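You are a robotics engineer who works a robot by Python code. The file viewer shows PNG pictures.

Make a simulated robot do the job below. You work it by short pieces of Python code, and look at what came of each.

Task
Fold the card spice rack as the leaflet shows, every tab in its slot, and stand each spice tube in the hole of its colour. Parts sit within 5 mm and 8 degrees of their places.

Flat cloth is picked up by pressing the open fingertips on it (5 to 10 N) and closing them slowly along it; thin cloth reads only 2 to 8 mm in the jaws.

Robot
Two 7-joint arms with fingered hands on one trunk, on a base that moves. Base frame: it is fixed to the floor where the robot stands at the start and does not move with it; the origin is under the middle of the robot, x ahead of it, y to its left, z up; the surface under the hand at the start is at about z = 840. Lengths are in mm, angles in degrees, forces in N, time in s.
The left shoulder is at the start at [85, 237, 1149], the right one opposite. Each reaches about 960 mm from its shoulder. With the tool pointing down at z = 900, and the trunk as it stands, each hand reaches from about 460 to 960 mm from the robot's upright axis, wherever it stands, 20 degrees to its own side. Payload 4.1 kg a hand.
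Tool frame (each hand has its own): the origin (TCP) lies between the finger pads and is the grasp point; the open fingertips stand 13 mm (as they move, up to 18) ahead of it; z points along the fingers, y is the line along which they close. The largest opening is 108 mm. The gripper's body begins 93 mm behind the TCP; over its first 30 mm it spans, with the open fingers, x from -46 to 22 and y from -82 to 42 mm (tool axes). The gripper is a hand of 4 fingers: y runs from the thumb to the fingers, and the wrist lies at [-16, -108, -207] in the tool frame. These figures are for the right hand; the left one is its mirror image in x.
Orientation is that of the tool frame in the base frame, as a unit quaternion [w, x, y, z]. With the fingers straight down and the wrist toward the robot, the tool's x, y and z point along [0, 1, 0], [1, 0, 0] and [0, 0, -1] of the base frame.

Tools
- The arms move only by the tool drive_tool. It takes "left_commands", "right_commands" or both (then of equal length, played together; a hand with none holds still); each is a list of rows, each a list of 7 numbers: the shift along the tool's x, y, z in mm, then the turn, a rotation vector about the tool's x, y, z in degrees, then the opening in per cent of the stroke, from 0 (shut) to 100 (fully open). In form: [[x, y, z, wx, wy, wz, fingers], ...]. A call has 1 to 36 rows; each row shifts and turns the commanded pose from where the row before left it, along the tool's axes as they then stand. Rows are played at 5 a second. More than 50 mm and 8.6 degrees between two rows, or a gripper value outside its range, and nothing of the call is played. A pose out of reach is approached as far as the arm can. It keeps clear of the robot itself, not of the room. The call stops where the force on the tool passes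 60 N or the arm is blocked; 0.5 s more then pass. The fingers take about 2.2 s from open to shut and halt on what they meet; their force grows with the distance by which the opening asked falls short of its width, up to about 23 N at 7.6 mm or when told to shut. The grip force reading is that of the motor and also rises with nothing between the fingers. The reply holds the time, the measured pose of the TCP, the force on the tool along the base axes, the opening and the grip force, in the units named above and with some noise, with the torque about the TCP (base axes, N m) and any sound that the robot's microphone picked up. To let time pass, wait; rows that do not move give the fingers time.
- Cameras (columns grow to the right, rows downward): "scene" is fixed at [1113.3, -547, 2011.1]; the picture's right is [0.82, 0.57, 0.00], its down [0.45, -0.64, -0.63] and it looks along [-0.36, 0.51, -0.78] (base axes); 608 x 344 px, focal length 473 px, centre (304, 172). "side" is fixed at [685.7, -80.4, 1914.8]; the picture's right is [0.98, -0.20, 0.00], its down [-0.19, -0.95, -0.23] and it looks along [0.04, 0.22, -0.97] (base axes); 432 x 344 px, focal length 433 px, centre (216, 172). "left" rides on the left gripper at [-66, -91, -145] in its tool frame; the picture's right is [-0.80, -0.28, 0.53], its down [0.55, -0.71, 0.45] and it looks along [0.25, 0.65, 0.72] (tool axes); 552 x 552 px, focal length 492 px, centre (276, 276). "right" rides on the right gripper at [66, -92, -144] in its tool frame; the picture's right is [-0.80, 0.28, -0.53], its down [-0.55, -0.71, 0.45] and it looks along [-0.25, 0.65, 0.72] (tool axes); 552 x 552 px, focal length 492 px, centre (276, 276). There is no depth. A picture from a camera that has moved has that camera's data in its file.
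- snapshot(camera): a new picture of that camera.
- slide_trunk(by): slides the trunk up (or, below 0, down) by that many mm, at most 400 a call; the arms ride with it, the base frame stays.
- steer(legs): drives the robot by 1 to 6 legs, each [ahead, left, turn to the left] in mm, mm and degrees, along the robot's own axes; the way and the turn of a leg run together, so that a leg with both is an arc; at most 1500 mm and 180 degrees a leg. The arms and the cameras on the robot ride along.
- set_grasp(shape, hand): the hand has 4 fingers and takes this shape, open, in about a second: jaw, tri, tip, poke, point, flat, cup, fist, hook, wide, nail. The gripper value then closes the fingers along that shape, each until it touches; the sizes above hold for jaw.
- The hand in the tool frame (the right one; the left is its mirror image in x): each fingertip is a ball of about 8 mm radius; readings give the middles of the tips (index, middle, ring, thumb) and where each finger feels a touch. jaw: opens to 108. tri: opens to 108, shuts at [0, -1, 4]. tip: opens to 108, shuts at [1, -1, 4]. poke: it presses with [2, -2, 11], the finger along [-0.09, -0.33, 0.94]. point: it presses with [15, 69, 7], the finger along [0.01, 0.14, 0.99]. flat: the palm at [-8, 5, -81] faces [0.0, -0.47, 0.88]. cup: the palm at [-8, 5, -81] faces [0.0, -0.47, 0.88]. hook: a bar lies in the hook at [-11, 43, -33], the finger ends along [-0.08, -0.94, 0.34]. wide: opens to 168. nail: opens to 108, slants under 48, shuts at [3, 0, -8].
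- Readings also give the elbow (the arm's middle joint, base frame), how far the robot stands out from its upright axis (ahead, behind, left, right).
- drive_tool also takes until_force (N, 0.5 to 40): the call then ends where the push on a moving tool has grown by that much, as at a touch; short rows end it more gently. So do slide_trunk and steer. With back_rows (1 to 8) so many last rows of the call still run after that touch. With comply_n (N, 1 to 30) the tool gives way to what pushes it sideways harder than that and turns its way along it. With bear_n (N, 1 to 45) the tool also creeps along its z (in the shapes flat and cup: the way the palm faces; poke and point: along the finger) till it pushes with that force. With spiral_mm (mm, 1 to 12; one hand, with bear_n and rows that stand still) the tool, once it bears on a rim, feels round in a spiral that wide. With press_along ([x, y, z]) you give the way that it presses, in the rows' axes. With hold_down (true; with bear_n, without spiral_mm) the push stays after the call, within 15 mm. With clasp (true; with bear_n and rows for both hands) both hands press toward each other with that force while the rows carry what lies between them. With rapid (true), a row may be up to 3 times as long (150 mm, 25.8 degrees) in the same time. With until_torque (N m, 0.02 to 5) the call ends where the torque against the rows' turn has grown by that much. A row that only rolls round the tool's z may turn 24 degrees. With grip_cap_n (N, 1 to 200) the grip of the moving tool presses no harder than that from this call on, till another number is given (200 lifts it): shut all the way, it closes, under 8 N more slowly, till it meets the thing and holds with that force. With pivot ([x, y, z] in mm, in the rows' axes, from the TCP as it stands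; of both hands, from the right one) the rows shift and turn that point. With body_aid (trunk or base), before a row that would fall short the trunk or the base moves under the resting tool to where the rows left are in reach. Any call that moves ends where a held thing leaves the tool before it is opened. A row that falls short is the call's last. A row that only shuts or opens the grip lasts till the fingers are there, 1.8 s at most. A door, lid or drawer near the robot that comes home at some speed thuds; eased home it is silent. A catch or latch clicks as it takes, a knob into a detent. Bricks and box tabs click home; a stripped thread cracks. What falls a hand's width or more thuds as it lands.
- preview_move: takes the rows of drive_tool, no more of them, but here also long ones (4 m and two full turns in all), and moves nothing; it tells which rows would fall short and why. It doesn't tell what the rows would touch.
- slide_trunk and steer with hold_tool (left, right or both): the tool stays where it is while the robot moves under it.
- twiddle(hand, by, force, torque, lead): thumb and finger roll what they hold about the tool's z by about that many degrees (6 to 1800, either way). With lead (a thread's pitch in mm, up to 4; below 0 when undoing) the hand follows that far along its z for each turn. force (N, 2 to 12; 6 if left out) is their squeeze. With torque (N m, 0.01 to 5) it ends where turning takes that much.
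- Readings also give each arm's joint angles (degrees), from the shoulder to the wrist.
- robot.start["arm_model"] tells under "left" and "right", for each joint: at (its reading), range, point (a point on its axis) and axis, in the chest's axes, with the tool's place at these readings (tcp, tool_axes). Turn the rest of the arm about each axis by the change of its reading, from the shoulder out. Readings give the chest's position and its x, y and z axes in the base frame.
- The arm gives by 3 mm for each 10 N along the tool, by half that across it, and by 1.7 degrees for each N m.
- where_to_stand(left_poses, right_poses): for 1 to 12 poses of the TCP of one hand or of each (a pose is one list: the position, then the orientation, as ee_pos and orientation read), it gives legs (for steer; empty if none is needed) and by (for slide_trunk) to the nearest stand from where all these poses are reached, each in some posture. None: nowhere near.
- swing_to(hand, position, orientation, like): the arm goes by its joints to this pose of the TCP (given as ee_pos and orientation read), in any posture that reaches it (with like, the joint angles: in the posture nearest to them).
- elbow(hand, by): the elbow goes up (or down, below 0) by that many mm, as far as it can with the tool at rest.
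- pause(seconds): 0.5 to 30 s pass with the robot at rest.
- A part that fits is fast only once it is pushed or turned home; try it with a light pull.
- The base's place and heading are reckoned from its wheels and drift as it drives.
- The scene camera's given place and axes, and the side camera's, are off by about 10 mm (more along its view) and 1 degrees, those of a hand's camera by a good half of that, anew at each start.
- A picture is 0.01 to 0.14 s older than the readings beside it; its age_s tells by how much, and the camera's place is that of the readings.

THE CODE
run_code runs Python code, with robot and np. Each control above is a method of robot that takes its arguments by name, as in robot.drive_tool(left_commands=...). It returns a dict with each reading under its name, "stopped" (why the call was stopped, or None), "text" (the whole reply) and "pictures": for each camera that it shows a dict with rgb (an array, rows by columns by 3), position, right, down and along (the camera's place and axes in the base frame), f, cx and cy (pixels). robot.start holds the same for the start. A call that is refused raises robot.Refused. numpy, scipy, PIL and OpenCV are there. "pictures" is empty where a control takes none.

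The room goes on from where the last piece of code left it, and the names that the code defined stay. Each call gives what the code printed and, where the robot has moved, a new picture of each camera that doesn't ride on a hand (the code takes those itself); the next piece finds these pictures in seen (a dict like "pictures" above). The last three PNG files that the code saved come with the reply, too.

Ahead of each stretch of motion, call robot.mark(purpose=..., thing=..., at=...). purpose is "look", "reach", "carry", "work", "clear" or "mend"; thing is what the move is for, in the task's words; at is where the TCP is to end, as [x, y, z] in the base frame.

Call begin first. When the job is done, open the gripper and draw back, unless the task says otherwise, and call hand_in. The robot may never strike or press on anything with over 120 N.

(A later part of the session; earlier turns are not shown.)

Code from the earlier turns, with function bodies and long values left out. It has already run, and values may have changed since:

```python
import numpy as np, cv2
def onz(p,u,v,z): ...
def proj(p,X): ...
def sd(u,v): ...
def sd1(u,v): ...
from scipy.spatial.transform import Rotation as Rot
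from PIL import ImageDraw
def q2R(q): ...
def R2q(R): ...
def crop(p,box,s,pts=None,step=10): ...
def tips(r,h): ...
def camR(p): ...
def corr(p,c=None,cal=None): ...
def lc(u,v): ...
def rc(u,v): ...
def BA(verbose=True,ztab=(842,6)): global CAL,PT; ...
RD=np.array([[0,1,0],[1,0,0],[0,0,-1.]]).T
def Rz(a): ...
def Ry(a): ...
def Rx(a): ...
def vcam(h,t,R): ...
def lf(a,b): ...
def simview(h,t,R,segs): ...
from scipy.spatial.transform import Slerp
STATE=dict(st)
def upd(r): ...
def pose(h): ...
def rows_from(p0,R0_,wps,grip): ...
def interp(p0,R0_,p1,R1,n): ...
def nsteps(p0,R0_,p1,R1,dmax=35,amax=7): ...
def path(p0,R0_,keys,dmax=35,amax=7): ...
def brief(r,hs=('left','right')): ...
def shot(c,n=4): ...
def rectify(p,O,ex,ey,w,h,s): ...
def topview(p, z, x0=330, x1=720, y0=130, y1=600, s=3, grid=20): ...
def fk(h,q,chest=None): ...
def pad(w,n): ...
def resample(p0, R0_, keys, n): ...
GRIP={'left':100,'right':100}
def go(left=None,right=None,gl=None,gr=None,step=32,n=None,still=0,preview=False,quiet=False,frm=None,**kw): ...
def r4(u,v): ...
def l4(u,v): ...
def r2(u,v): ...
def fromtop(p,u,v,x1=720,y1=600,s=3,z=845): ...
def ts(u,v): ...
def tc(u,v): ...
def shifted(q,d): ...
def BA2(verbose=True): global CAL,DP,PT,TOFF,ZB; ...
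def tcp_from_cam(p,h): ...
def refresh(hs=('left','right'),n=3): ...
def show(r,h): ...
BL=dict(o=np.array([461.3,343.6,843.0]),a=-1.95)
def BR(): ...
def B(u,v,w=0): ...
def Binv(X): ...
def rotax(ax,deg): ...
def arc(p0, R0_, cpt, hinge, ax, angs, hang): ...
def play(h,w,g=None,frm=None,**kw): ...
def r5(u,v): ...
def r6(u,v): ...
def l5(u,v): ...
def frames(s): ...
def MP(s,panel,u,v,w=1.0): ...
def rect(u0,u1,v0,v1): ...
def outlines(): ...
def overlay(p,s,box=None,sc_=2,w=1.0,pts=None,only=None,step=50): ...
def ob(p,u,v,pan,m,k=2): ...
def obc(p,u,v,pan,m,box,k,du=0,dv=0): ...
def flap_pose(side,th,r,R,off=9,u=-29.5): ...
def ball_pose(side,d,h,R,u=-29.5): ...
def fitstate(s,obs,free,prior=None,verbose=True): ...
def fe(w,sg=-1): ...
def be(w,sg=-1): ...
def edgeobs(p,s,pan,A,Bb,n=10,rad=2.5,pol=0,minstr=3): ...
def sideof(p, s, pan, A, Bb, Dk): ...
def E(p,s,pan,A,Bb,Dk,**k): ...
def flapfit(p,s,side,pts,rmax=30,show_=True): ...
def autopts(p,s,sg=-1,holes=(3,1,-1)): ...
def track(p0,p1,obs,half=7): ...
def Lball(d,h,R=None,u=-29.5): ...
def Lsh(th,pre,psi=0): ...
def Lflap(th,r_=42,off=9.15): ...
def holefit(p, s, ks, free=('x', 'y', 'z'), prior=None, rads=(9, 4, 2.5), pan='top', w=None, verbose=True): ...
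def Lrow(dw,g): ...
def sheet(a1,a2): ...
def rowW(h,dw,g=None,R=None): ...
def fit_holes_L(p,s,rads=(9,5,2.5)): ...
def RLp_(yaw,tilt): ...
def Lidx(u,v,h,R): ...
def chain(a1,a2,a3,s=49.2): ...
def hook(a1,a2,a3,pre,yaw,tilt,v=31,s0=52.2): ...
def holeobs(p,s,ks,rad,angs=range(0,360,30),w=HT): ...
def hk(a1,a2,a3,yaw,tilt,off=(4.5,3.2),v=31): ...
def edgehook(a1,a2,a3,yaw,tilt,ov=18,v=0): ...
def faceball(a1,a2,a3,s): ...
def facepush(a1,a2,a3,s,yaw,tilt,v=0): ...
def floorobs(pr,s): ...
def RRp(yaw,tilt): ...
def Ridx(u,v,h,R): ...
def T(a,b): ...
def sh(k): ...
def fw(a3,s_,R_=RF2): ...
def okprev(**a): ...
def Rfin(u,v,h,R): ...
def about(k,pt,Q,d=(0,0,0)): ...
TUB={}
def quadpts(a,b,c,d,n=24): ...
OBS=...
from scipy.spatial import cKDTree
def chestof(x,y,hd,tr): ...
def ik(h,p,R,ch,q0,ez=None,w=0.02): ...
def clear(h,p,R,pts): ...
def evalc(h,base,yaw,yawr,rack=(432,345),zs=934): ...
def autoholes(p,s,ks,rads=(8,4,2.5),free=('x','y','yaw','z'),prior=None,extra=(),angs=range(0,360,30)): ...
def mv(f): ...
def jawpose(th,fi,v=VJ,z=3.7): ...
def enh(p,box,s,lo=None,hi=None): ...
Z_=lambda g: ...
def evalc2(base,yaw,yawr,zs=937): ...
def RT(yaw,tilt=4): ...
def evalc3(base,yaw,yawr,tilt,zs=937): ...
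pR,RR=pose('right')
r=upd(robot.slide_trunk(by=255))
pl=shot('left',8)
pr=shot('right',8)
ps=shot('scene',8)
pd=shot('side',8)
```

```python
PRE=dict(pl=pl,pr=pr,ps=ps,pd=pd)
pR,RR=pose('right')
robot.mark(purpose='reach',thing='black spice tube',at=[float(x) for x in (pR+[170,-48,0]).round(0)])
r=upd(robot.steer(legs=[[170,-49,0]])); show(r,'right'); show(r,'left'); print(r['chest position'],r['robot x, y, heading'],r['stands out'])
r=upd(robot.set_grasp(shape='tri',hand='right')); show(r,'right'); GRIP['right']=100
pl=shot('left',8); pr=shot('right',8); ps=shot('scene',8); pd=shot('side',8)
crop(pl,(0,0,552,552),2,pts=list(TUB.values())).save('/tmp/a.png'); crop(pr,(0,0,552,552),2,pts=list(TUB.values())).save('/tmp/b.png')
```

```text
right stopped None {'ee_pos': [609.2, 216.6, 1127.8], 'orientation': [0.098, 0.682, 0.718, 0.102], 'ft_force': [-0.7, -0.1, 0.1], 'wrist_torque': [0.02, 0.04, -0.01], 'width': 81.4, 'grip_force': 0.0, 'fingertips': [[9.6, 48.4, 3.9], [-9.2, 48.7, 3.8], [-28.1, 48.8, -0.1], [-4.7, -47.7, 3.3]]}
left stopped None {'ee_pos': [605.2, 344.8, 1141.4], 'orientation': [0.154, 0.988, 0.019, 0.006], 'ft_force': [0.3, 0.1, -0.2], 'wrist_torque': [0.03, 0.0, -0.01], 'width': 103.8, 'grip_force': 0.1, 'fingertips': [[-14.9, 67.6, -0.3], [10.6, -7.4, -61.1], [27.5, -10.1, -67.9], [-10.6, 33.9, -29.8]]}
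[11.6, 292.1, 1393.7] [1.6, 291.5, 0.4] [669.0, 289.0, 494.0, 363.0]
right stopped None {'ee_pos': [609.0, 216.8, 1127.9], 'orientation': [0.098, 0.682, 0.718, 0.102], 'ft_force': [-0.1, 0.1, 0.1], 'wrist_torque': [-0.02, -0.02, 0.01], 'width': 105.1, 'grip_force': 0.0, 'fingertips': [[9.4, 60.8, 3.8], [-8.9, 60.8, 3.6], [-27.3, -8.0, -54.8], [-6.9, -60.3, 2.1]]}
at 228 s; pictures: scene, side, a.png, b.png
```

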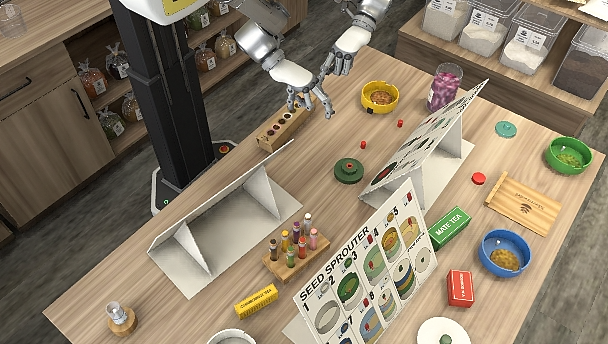

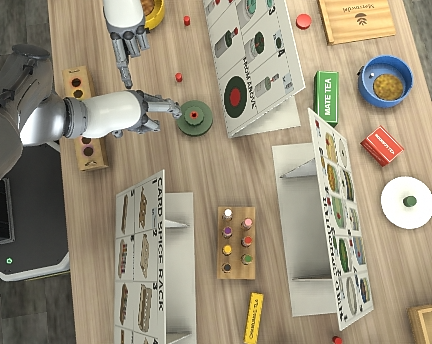

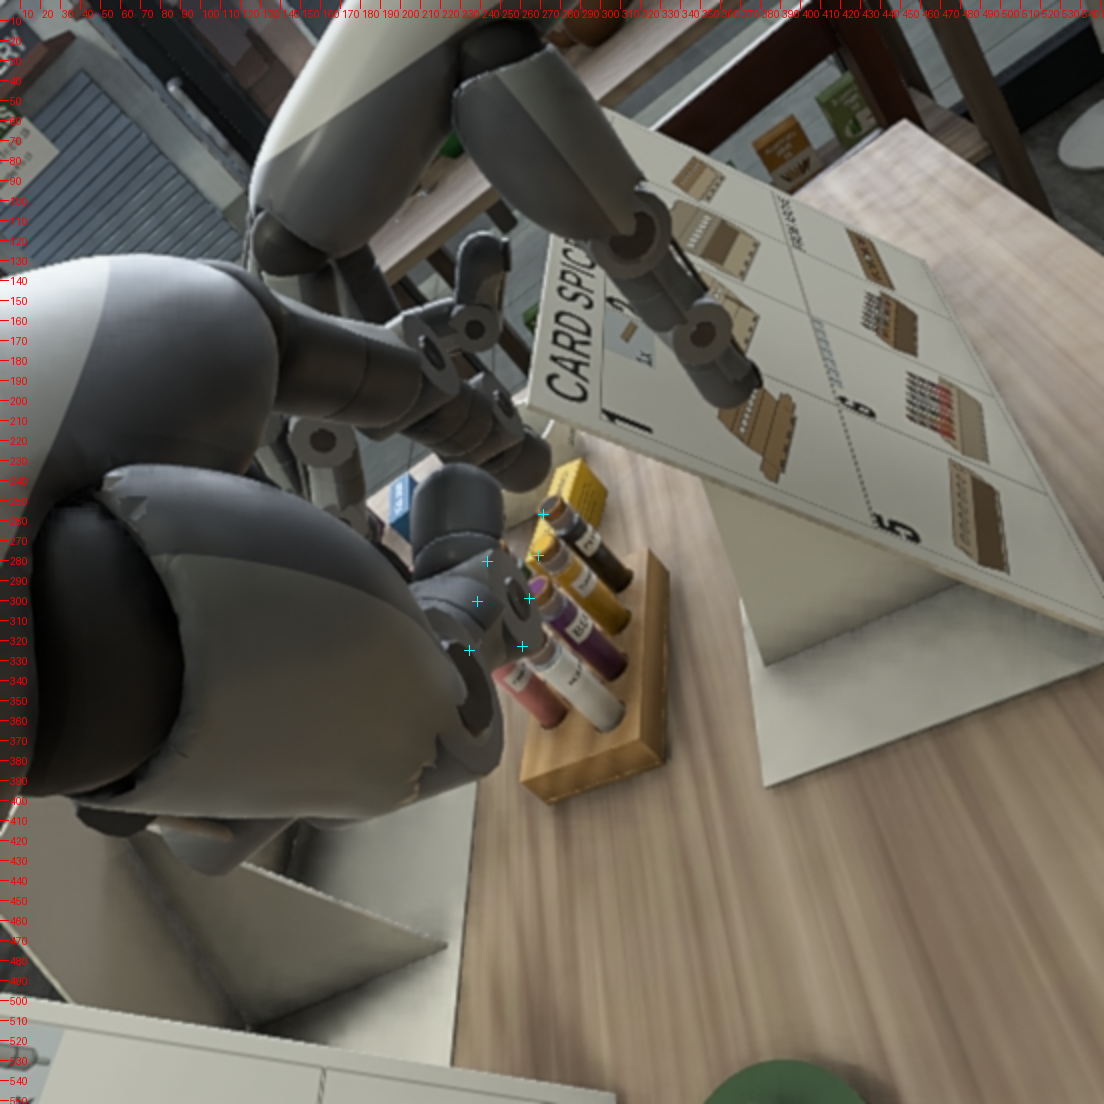

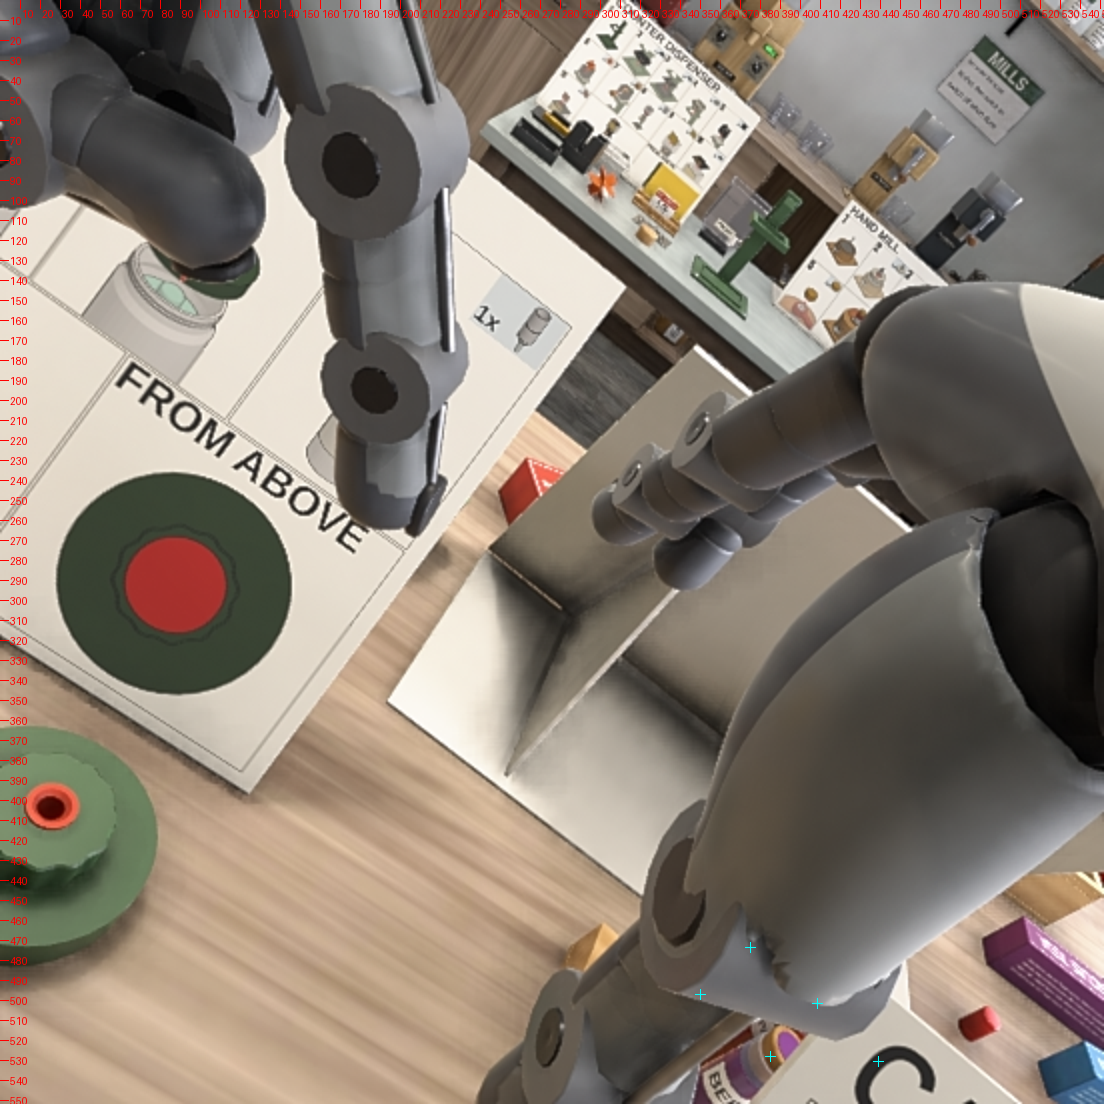

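```python
a,b=corr(PRE['pr']),corr(pr)
for n,(u0,v0),(u1,v1),z in[('cap',(316,608),(50,806),876),('jar corner',(425,628),(248,793),841),('spr base',(511,578),(388,700),841),('holder',(686,742),(604,924),868)]:
    A=onz(a,u0/2,v0/2,z); Bq=onz(b,u1/2,v1/2,z); print(n,A.round(1),Bq.round(1),(Bq-A).round(1))
a,b=corr(PRE['pl']),corr(pl)
for n,(u0,v0),(u1,v1),z in[('leaf base',(507,859),(765,787),841),('holder',(353,863),(548,803),840)]:
    A=onz(a,u0/2,v0/2,z); Bq=onz(b,u1/2,v1/2,z); print(n,A.round(1),Bq.round(1),(Bq-A).round(1))
enh(corr(pl),(235,235,345,385),8).save('/tmp/a.png')
crop(corr(pl),(235,235,345,385),8,pts=list(TUB.values())+[np.array([624,123,1102])]).save('/tmp/b.png')
print(proj(corr(pl),np.array([624,123,1102.]))*2, proj(corr(pl),np.array([664,115,841.]))*2)
```

```text
cap [706.6 305.4 876. ] [705.8 302.8 876. ] [-0.7 -2.5  0. ]
jar corner [787.4 237.8 841. ] [785.2 235.6 841. ] [-2.2 -2.2  0. ]
spr base [891.4 194.5 841. ] [890.6 192.3 841. ] [-0.8 -2.1  0. ]
holder [811.2  43.2 868. ] [811.1  40.7 868. ] [-0.1 -2.6  0. ]
leaf base [663. 112. 841.] [665.3 110.6 841. ] [ 2.4 -1.4  0. ]
holder [803.4  39.7 840. ] [806.5  38.5 840. ] [ 3.1 -1.2  0. ]
[532.34724084 411.472283  ] [769.2417744  792.15956248]
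at 228 s; pictures: a.png, b.png
```

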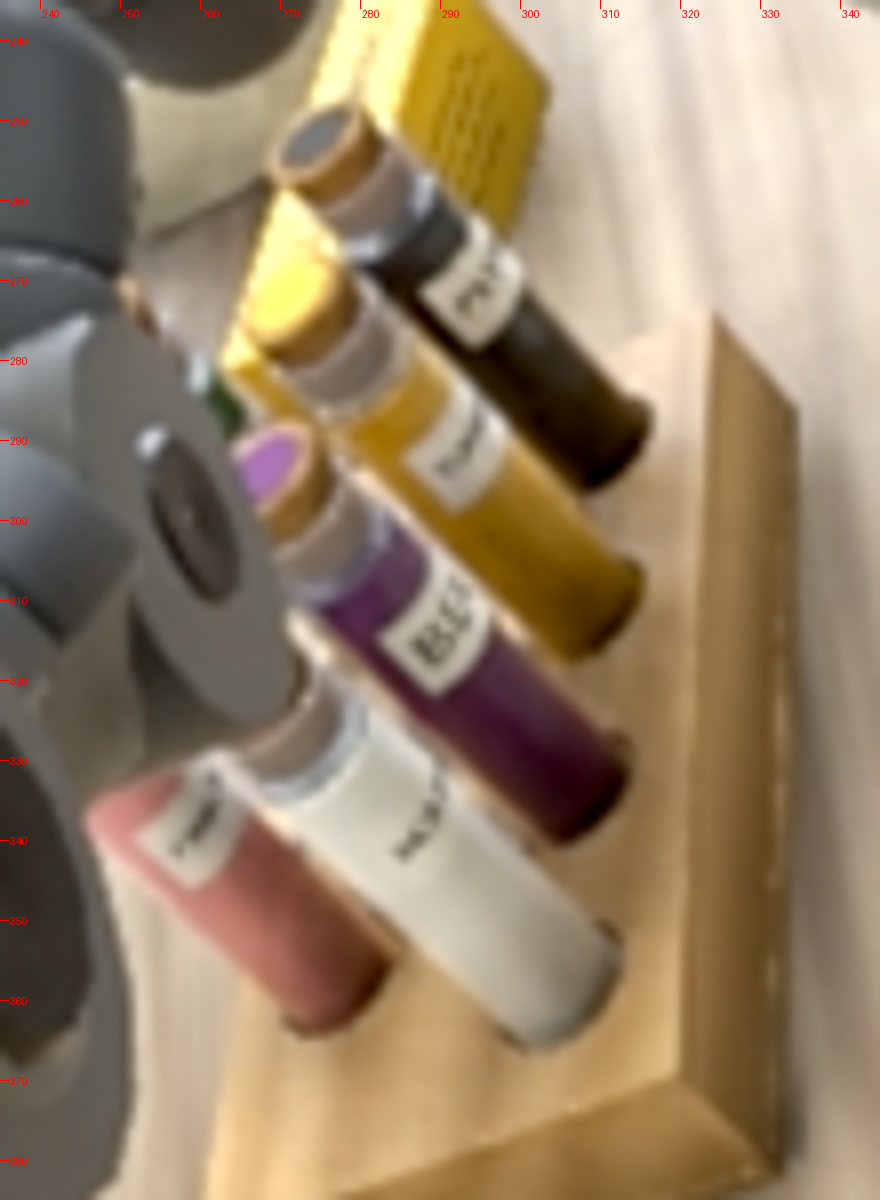

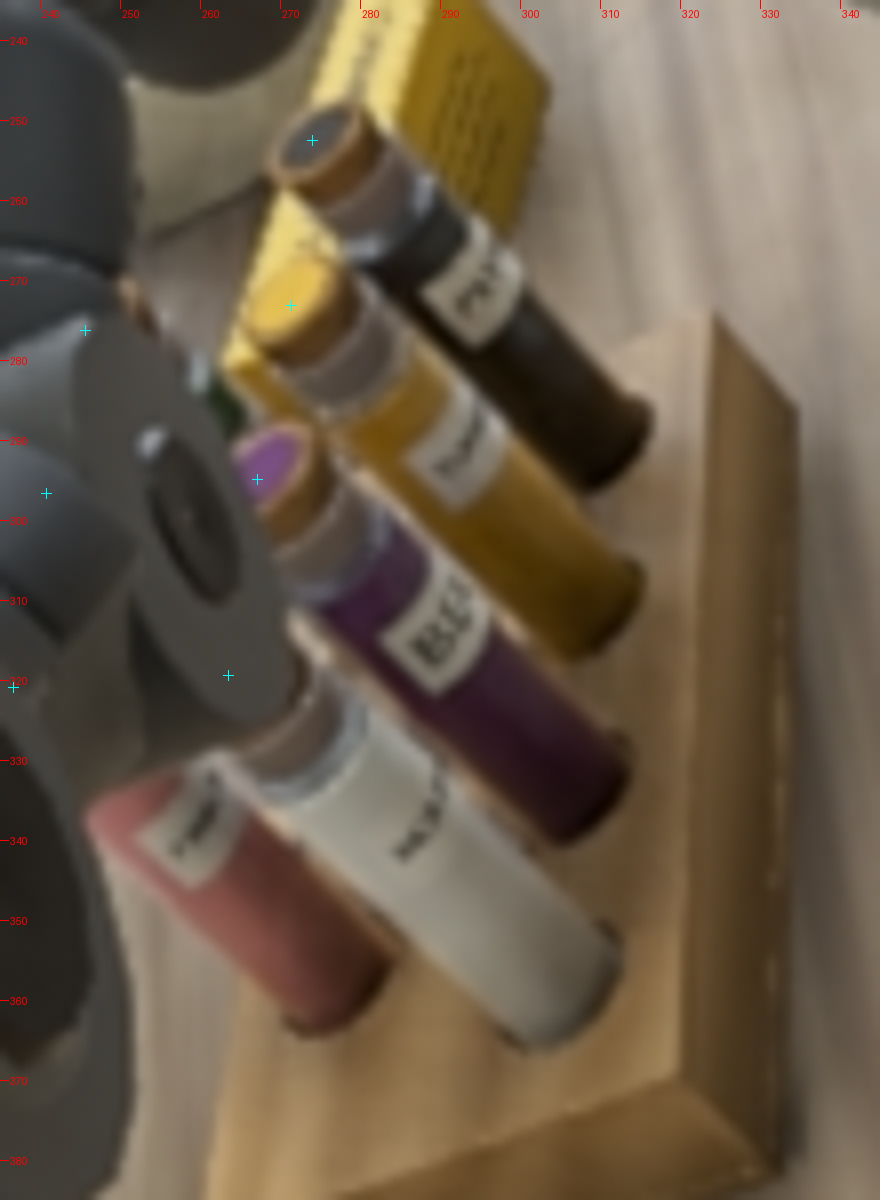

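```python
from scipy.interpolate import CubicSpline, BSpline
DR=np.array([-0.5,-2.2,0])
TB={k:np.r_[v[:2]+DR[:2],953.] for k,v in TUB.items()}
BL['o']=np.array([460.5,346.5,841.1])+DR
JAR=quadpts((785,236,840),(810,650,840),(945,640,1105),(920,228,1105))
KD=cKDTree(np.vstack([OBS+DR,JAR]))
def smooth(p0,R0,ctrl,R1,rot=(0.0,1.0),vmax=47,acc=(0.45,0.8),dec=(0.3,0.6,0.85),wmax=8.2):
    # B-spline through control points, eased; the turn is spread over the part rot of the way
    C=np.array([p0]+[np.array(c,float) for c in ctrl]); k=min(3,len(C)-1)
    t=np.r_[[0]*k,np.linspace(0,1,len(C)-k+1),[1]*k]; X=BSpline(t,C,k)(np.linspace(0,1,600))
    s=np.r_[0,np.cumsum(np.linalg.norm(np.diff(X,axis=0),axis=1))]; L=s[-1]
    sl=Slerp([0,1],Rot.from_matrix([R0,R1])); ang=np.degrees(Rot.from_matrix(R0.T@R1).magnitude())
    for n in range(2,37):
        v=np.ones(n)
        for i,a in enumerate(acc[:n]): v[i]=min(v[i],a)
        for i,a in enumerate(dec[:n]): v[-1-i]=min(v[-1-i],a)
        f=np.cumsum(v)/v.sum(); fr=np.clip((f-rot[0])/(rot[1]-rot[0]),0,1)
        if L*np.diff(np.r_[0,f]).max()<=vmax and ang*np.diff(np.r_[0,fr]).max()<=wmax: break
    return [(np.array([np.interp(x*L,s,X[:,j]) for j in range(3)]),sl(y).as_matrix()) for x,y in zip(f,fr)]
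def pathclear(w,g=30,held=False,tubes=(),verbose=True):
    q=np.array(STATE['right_joint angles'],float); ch=(np.array(STATE['chest position']),np.array(STATE['chest axes']).T); out=[]
    TP=np.vstack([np.linspace(np.r_[X[:2],860],X-[0,0,3],20) for X in tubes]) if len(tubes) else None
    for i,(p,R) in enumerate(w):
        gi=g[i] if hasattr(g,'__len__') else g; hw=8.5+0.531*gi; T=lambda *a:p+R@np.array(a,float)
        q,e,pts=ik('right',p,R,ch,q); c=clear('right',p,R,pts)
        caps={'th':(T(-3,-hw,3),T(-6,-hw*.6-25,-50),11),'fi':(T(9,hw,4),T(8,hw*.6+28,-50),11),'mi':(T(-10,hw,4),T(-11,hw*.6+28,-50),11),'ring':(T(-30,35,-45),T(-35,20,-90),17)}
        if held: caps['tube']=(T(0,0,0),p-[0,0,82],10)
        for k,(a,b,r_) in caps.items():
            P_=np.linspace(a,b,10); c[k]=round(float(KD.query(P_)[0].min()-r_))
            if TP is not None: c['T'+k]=round(float(np.linalg.norm(P_[:,None]-TP[None],axis=2).min()-r_-10))
        kk=sorted(c,key=c.get)[:2]; out.append((c[kk[0]],kk[0],i))
        if verbose: print(i,p.round(),'' if e<3 else 'NO',[(k,c[k]) for k in kk],'ez',int(pts[3][2]))
    return min(out)
refresh(); pR,RR=pose('right'); p,R=pose('left')
RP=RT(-70)
X=TB['black']
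wr=smooth(pR,RR,[(715,200,1130),(740,60,1085),(X[0],X[1],1045),(X[0],X[1],978)],RP,rot=(0,0.8))
gr=[max(30,100-9*(i+1)) for i in range(len(wr))]
pathclear(wr,gr,tubes=list(TB.values()))
RLk=RLp_(-90,18)
wl,_=resample(p,R,[(np.array([540,520,1130.]),RLk),(np.array([445,690,1010.]),RLk)],len(wr))
wl=smooth(p,R,[(540,520,1135),(445,690,1010)],RLk,vmax=42); print(len(wl),len(wr)); wl=wl+[wl[-1]]*(len(wr)-len(wl))
print(robot.preview_move(left_commands=rows_from(p,R,wl,100),right_commands=rows_from(pR,RR,wr,gr))['text'])
```

```text
0 [ 626.  214. 1129.]  [('hand', 84), ('ring', 87)] ez 1573
1 [ 653.  206. 1128.]  [('hand', 79), ('th', 80)] ez 1568
2 [ 683.  188. 1124.]  [('th', 67), ('hand', 74)] ez 1558
3 [ 706.  162. 1117.]  [('th', 58), ('hand', 70)] ez 1546
4 [ 719.  131. 1108.]  [('th', 54), ('hand', 68)] ez 1533
5 [ 725.   98. 1098.]  [('th', 56), ('hand', 69)] ez 1521
6 [ 726.   65. 1088.]  [('th', 65), ('hand', 70)] ez 1510
7 [ 725.   31. 1078.]  [('hand', 70), ('th', 73)] ez 1498
8 [ 722.   -2. 1067.]  [('hand', 70), ('th', 79)] ez 1485
9 [ 718.  -34. 1053.]  [('hand', 70), ('Tfi', 79)] ez 1469
10 [ 714.  -62. 1033.]  [('Tmi', 59), ('Tfi', 60)] ez 1454
11 [ 711.  -79. 1009.]  [('Tfi', 38), ('Tmi', 38)] ez 1438
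12 [710. -85. 988.]  [('Tfi', 21), ('Tth', 23)] ez 1423
13 [710. -85. 978.]  [('Tth', 14), ('Tfi', 14)] ez 1415
12 14
every row is in reach
left fingertips at the last pose, as now bent (base frame): [[431.0, 626.0, 1032.0], [454.0, 718.0, 1066.0], [470.0, 723.0, 1072.0], [434.0, 667.0, 1049.0]]
right fingertips at the last pose, as now bent (base frame): [[736.0, -140.0, 973.0], [719.0, -146.0, 975.0], [683.0, -86.0, 1035.0], [680.0, -31.0, 976.0]]
at 228 s; pictures: scene, side
```

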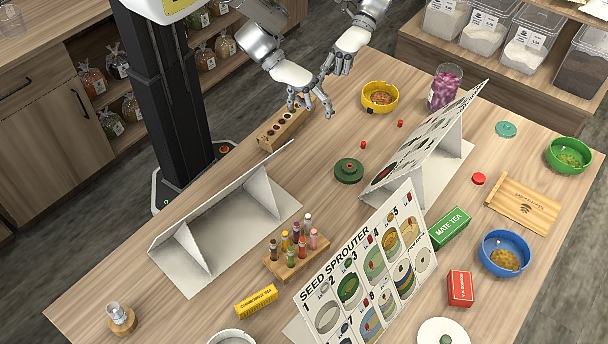

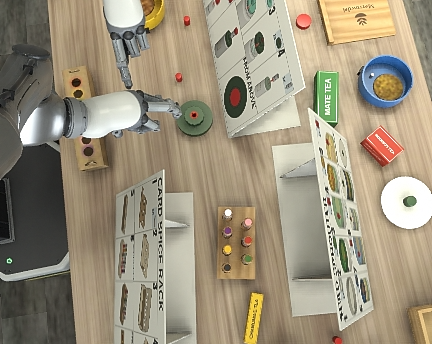

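```python
robot.mark(purpose='reach',thing='black spice tube',at=[float(x) for x in np.r_[X[:2],938].round(0)])
r=upd(robot.drive_tool(left_commands=rows_from(p,R,wl,100),right_commands=rows_from(pR,RR,wr,gr))); GRIP['right']=30; show(r,'right'); show(r,'left'); print(r['right_elbow'],r['right_joint angles'],r['chest position'])
refresh(); pR,RR=pose('right'); print(pR,Rot.from_matrix(RR@RP.T).as_rotvec(degrees=True).round(1))
pl=shot('left',6); pr=shot('right',8)
crop(corr(pr),(0,0,552,552),2,pts=list(TB.values())+list(tips(r,'right'))).save('/tmp/a.png'); crop(corr(pr),(160,290,380,552),4,pts=list(TB.values())).save('/tmp/b.png'); crop(pl,(0,0,552,552),2).save('/tmp/c.png')
```

```text
right stopped None {'ee_pos': [707.7, -87.3, 980.2], 'orientation': [0.007, 0.984, 0.174, -0.036], 'ft_force': [-0.2, 0.1, -0.2], 'wrist_torque': [0.0, 0.01, -0.01], 'width': 33.0, 'grip_force': 0.0, 'fingertips': [[9.0, 24.1, 3.9], [-11.2, 23.9, 5.0], [-26.8, -7.9, -59.1], [-2.7, -24.0, 3.4]]}
left stopped None {'ee_pos': [443.7, 692.5, 1012.5], 'orientation': [0.156, 0.988, 0.017, 0.003], 'ft_force': [0.1, -0.1, 0.8], 'wrist_torque': [-0.01, 0.01, 0.0], 'width': 103.8, 'grip_force': 0.1, 'fingertips': [[-14.9, 67.6, -0.3], [10.6, -7.4, -61.1], [27.5, -10.1, -67.9], [-10.6, 33.9, -29.8]]}
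[452.9, -92.1, 1420.2] [87.0, 43.9, -124.2, 62.5, -98.1, 62.4, -65.4] [11.2, 294.3, 1392.1]
[709.   -87.97 980.  ] [-0.1 -0.1  0. ]
at 232 s; pictures: scene, side, a.png, b.png, c.png
```

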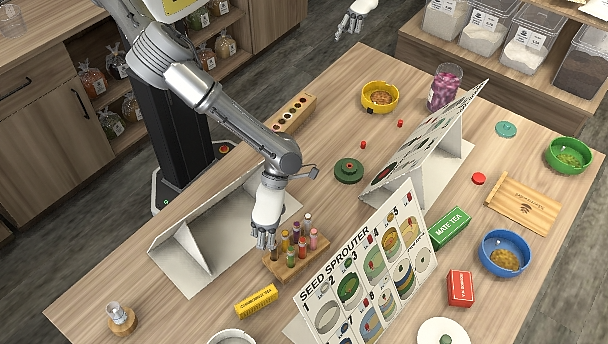

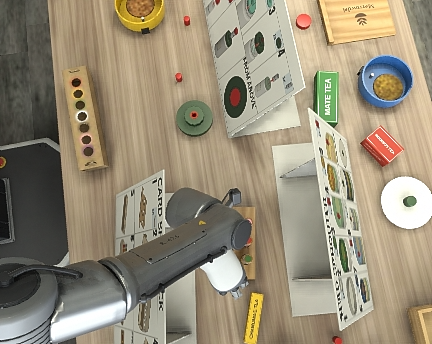

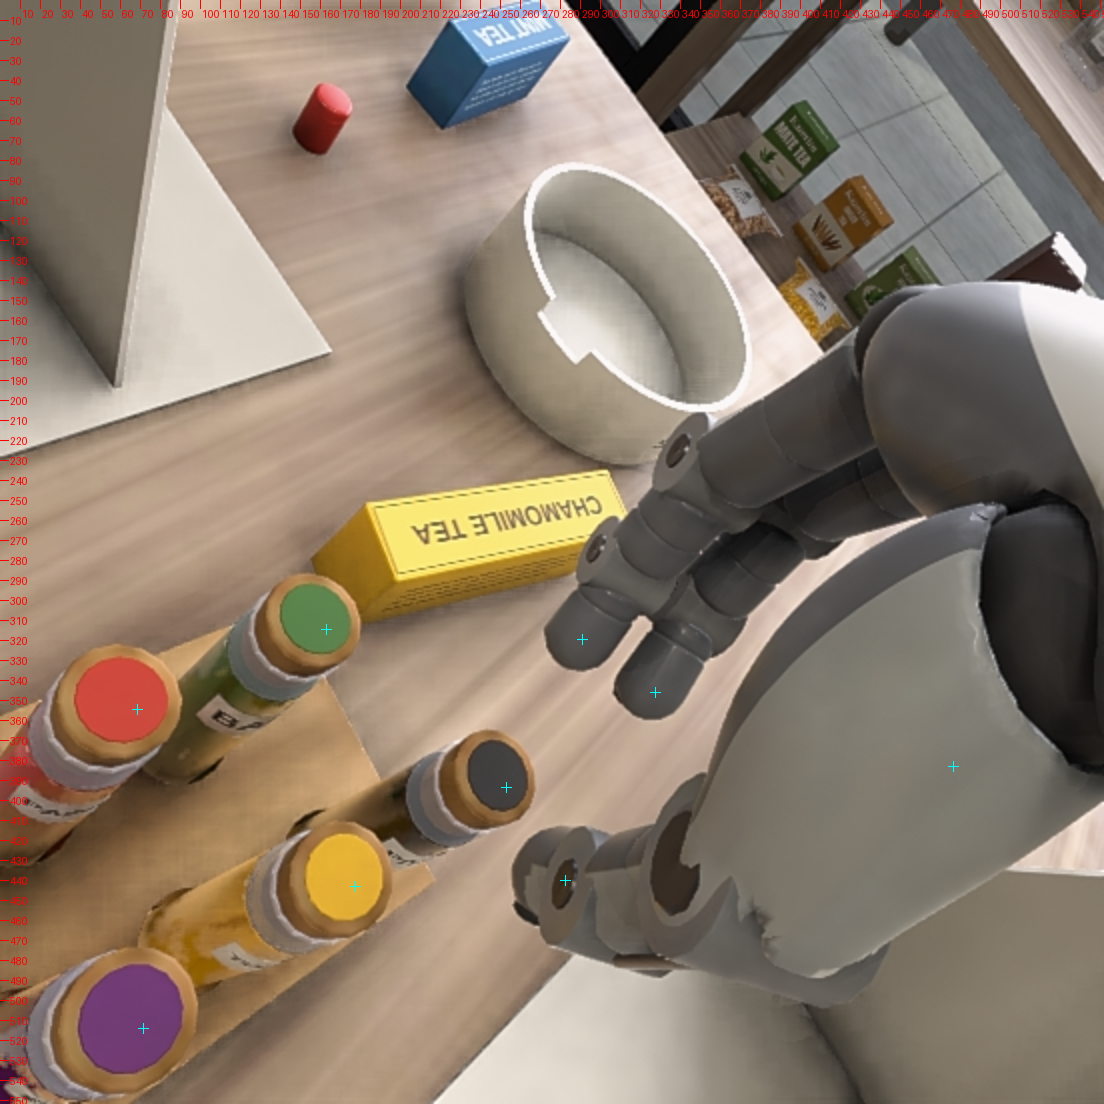

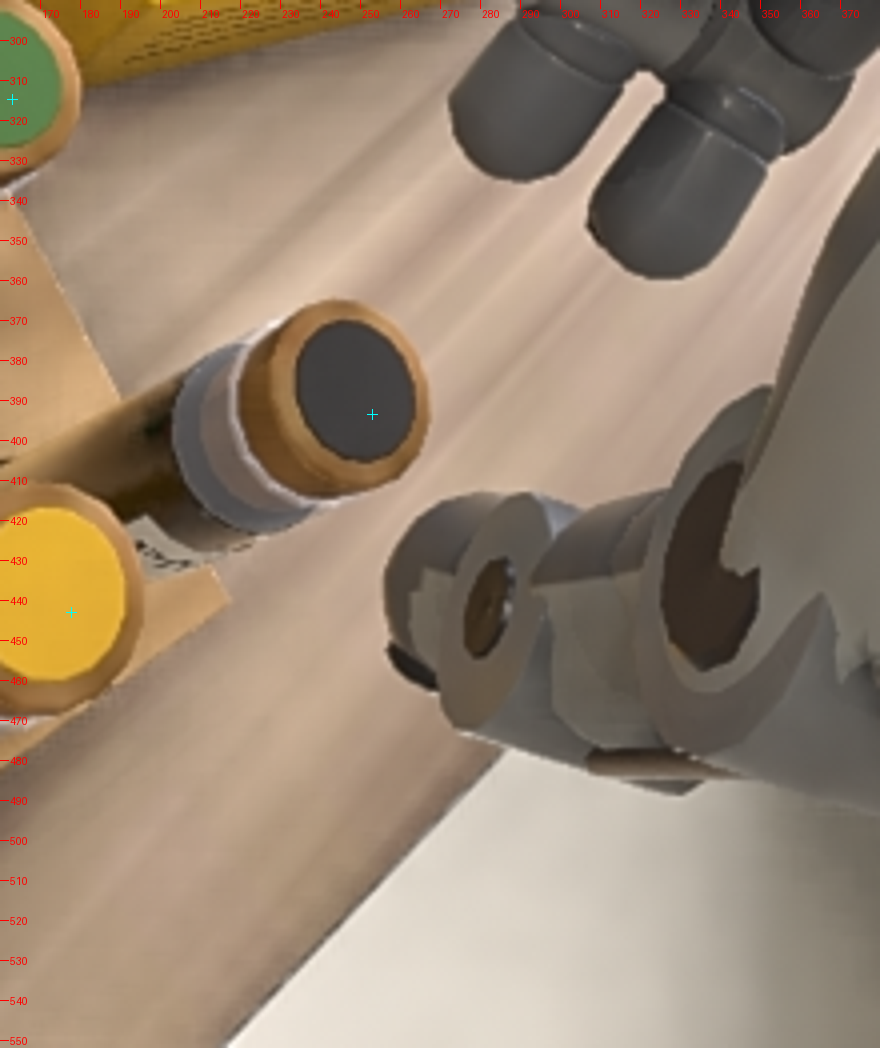

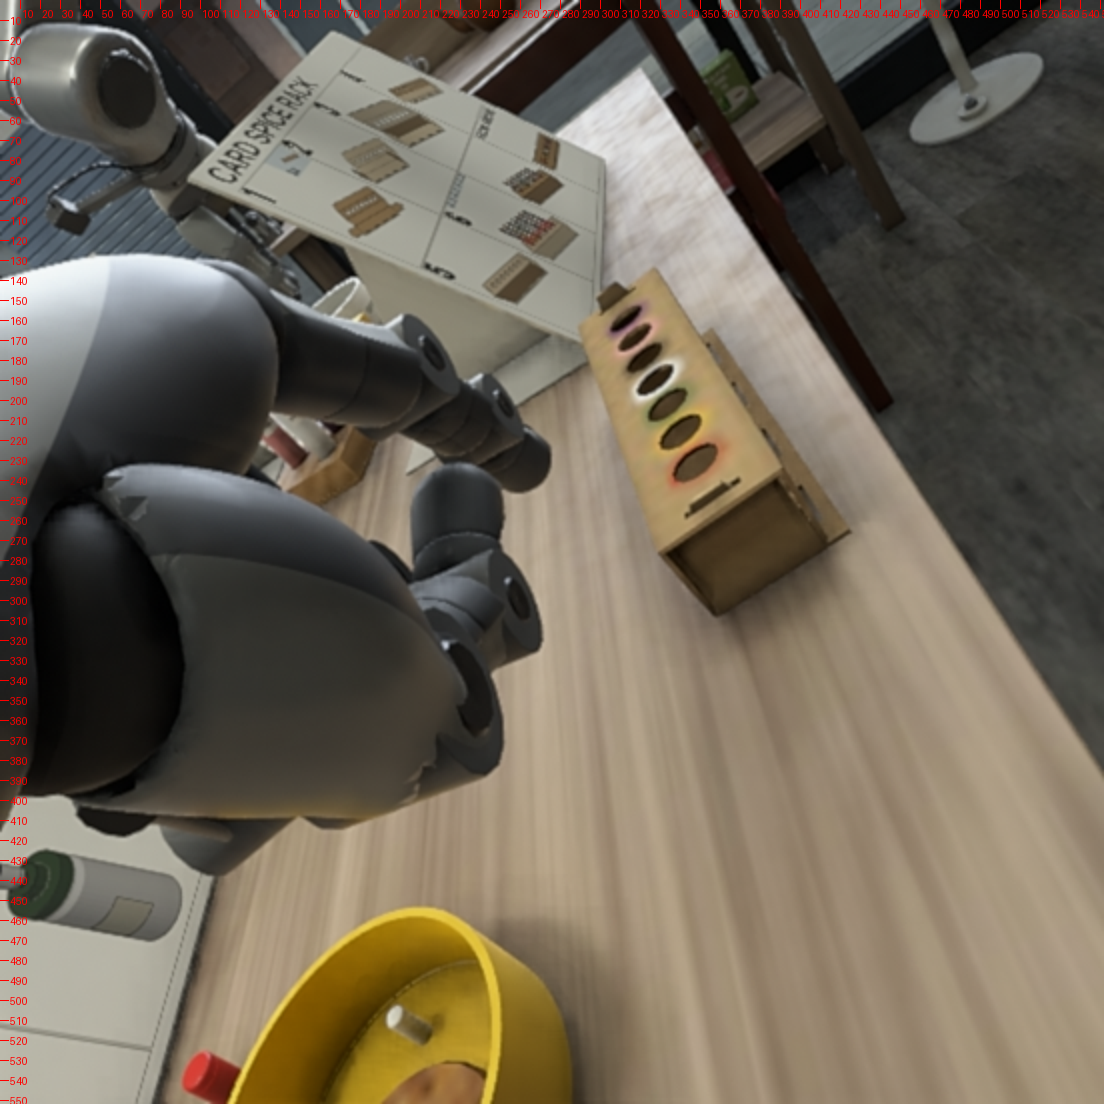

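```python
import cv2
def disc(p,X,tol=26,rad=40):
    p=corr(p); u,v=proj(p,X); a=cv2.GaussianBlur(p['rgb'].astype(np.float32),(0,0),0.7)
    c=np.median(a[int(v)-3:int(v)+4,int(u)-3:int(u)+4].reshape(-1,3),0)
    m=(np.linalg.norm(a-c,axis=2)<tol).astype(np.uint8); yy,xx=np.mgrid[:552,:552]; m[(xx-u)**2+(yy-v)**2>rad**2]=0
    m=cv2.morphologyEx(m,cv2.MORPH_OPEN,np.ones((3,3),np.uint8))
    n,lab=cv2.connectedComponents(m); k=lab[int(v),int(u)]; ys,xs=np.nonzero(lab==k)
    P_=np.array([onz(p,x+.5,y+.5,X[2]) for x,y in zip(xs,ys)]); d=np.linalg.norm(P_-p['position'],axis=1); wt=d**3
    ctr=(P_*wt[:,None]).sum(0)/wt.sum(); cov=np.cov((P_-ctr)[:,:2].T,aweights=wt)
    return ctr,2*np.sqrt(np.linalg.eigvalsh(cov)),c
M={}
for k in('black','yellow','purple','green','red'):
    c,rr,col=disc(pr,TB[k]+[2,0.7,0]); M[k]=c; print(k,c.round(1),(c-TB[k]).round(1),rr.round(2),col.round())
for a,b in(('black','yellow'),('yellow','purple'),('green','red'),('black','green'),('yellow','red')): print(a,b,np.linalg.norm(M[a]-M[b]).round(1))
t,Rt=tcp_from_cam(pr,'right'); print(t.round(1))
tp=t+np.array(r['right_fingertips'])@Rt.T
im=crop(corr(pr),(230,280,370,490),6,pts=list(M.values())+list(tp)); d=ImageDraw.Draw(im); q=corr(pr)
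for X_ in tp[[0,1,3]]:
    u,v=proj(q,X_); rr=8*q['f']/((X_-q['position'])@q['along'])*6; x,y=(u-230)*6,(v-280)*6; d.ellipse([x-rr,y-rr,x+rr,y+rr],outline=(255,255,0))
im.save('/tmp/a.png'); enh(pl,(270,120,440,320),6).save('/tmp/b.png')
```

```text
black [712.7 -85.3 953. ] [ 2.9 -0.1 -0. ] [7.14 7.25] [66. 63. 63.]
yellow [721.1 -46.4 953. ] [2.7 0.3 0. ] [7.21 7.29] [228. 175.  53.]
purple [729.5  -6.9 953. ] [2.3 0.4 0. ] [7.19 7.22] [113.  60. 115.]
green [761.1 -75.2 953. ] [ 2.9  0.2 -0. ] [7.03 7.2 ] [ 92. 131.  77.]
red [769.6 -36.  953. ] [ 3.   0.8 -0. ] [7.19 7.3 ] [206.  73.  62.]
black yellow 39.8
yellow purple 40.3
green red 40.1
black green 49.4
yellow red 49.5
[709. -88. 980.]
at 232 s; pictures: a.png, b.png
```

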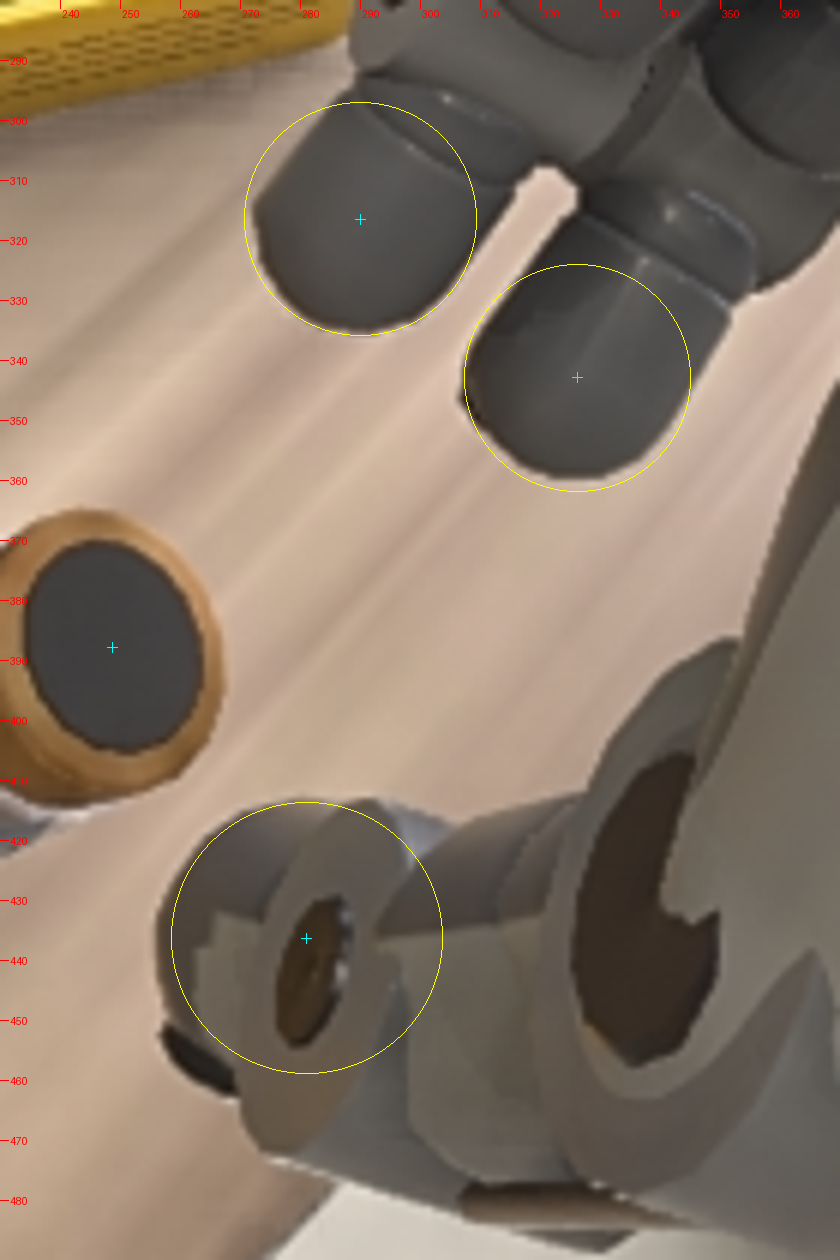

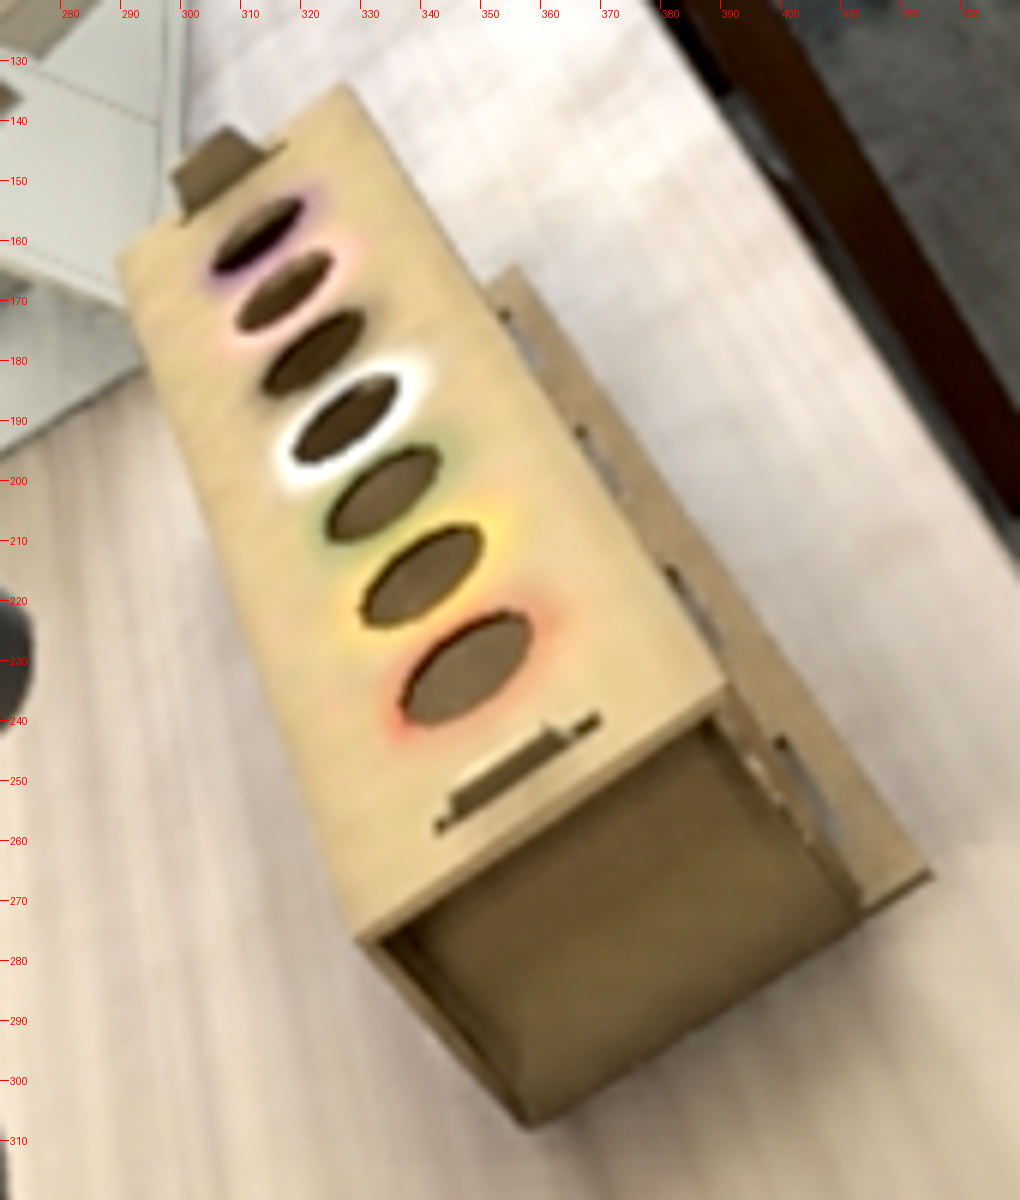

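```python
for k in TB: TB[k]=M[k] if k in M else TB[k]+[2.6,0.5,0]
GC=np.array([-1,1.5,4.]); ZG=934.5
def grasp(k,Xm,t,Rt,cap=9):
    tg=np.r_[Xm[:2],ZG]-RP@GC; d=tg-t; print('corr',d.round(1))
    w=[(t+d*np.array([a,a,b]),RP) for a,b in((0.8,0.33),(1,0.74),(1,1))]
    robot.mark(purpose='reach',thing=k+' spice tube',at=[float(x) for x in tg.round(0)])
    r=upd(robot.drive_tool(right_commands=rows_from(t,Rt,w,GRIP['right'])+[Z_(0)],grip_cap_n=cap)); GRIP['right']=0; show(r,'right'); return r
r=grasp('black',TB['black'],t,Rt)
pr=shot('right',8); t,Rt=tcp_from_cam(pr,'right'); print(t.round(1),r['right_elbow'])
crop(corr(pr),(60,250,400,552),3,pts=[TB['black']]).save('/tmp/a.png'); pl=shot('left',6); crop(pl,(0,0,200,200),5).save('/tmp/b.png')
```

```text
corr [  4.4   4.5 -41.6]
right stopped None {'ee_pos': [710.2, -80.9, 937.9], 'orientation': [0.007, 0.984, 0.174, -0.036], 'ft_force': [0.0, 0.7, -1.1], 'wrist_torque': [-0.01, -0.02, 0.04], 'width': 15.0, 'grip_force': 5.7, 'fingertips': [[8.6, 14.2, 4.4], [-9.1, 13.0, 4.0], [-26.6, -7.4, -59.7], [0.0, -16.3, 2.7]], 'touch': [[6.6, 9.7, 4.6], [-5.1, 9.8, 4.4], None, [-0.4, -10.6, 3.6]]}
[712.9 -82.5 937.9] [458.3, -74.6, 1387.4]
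at 234 s; pictures: scene, side, a.png, b.png
```

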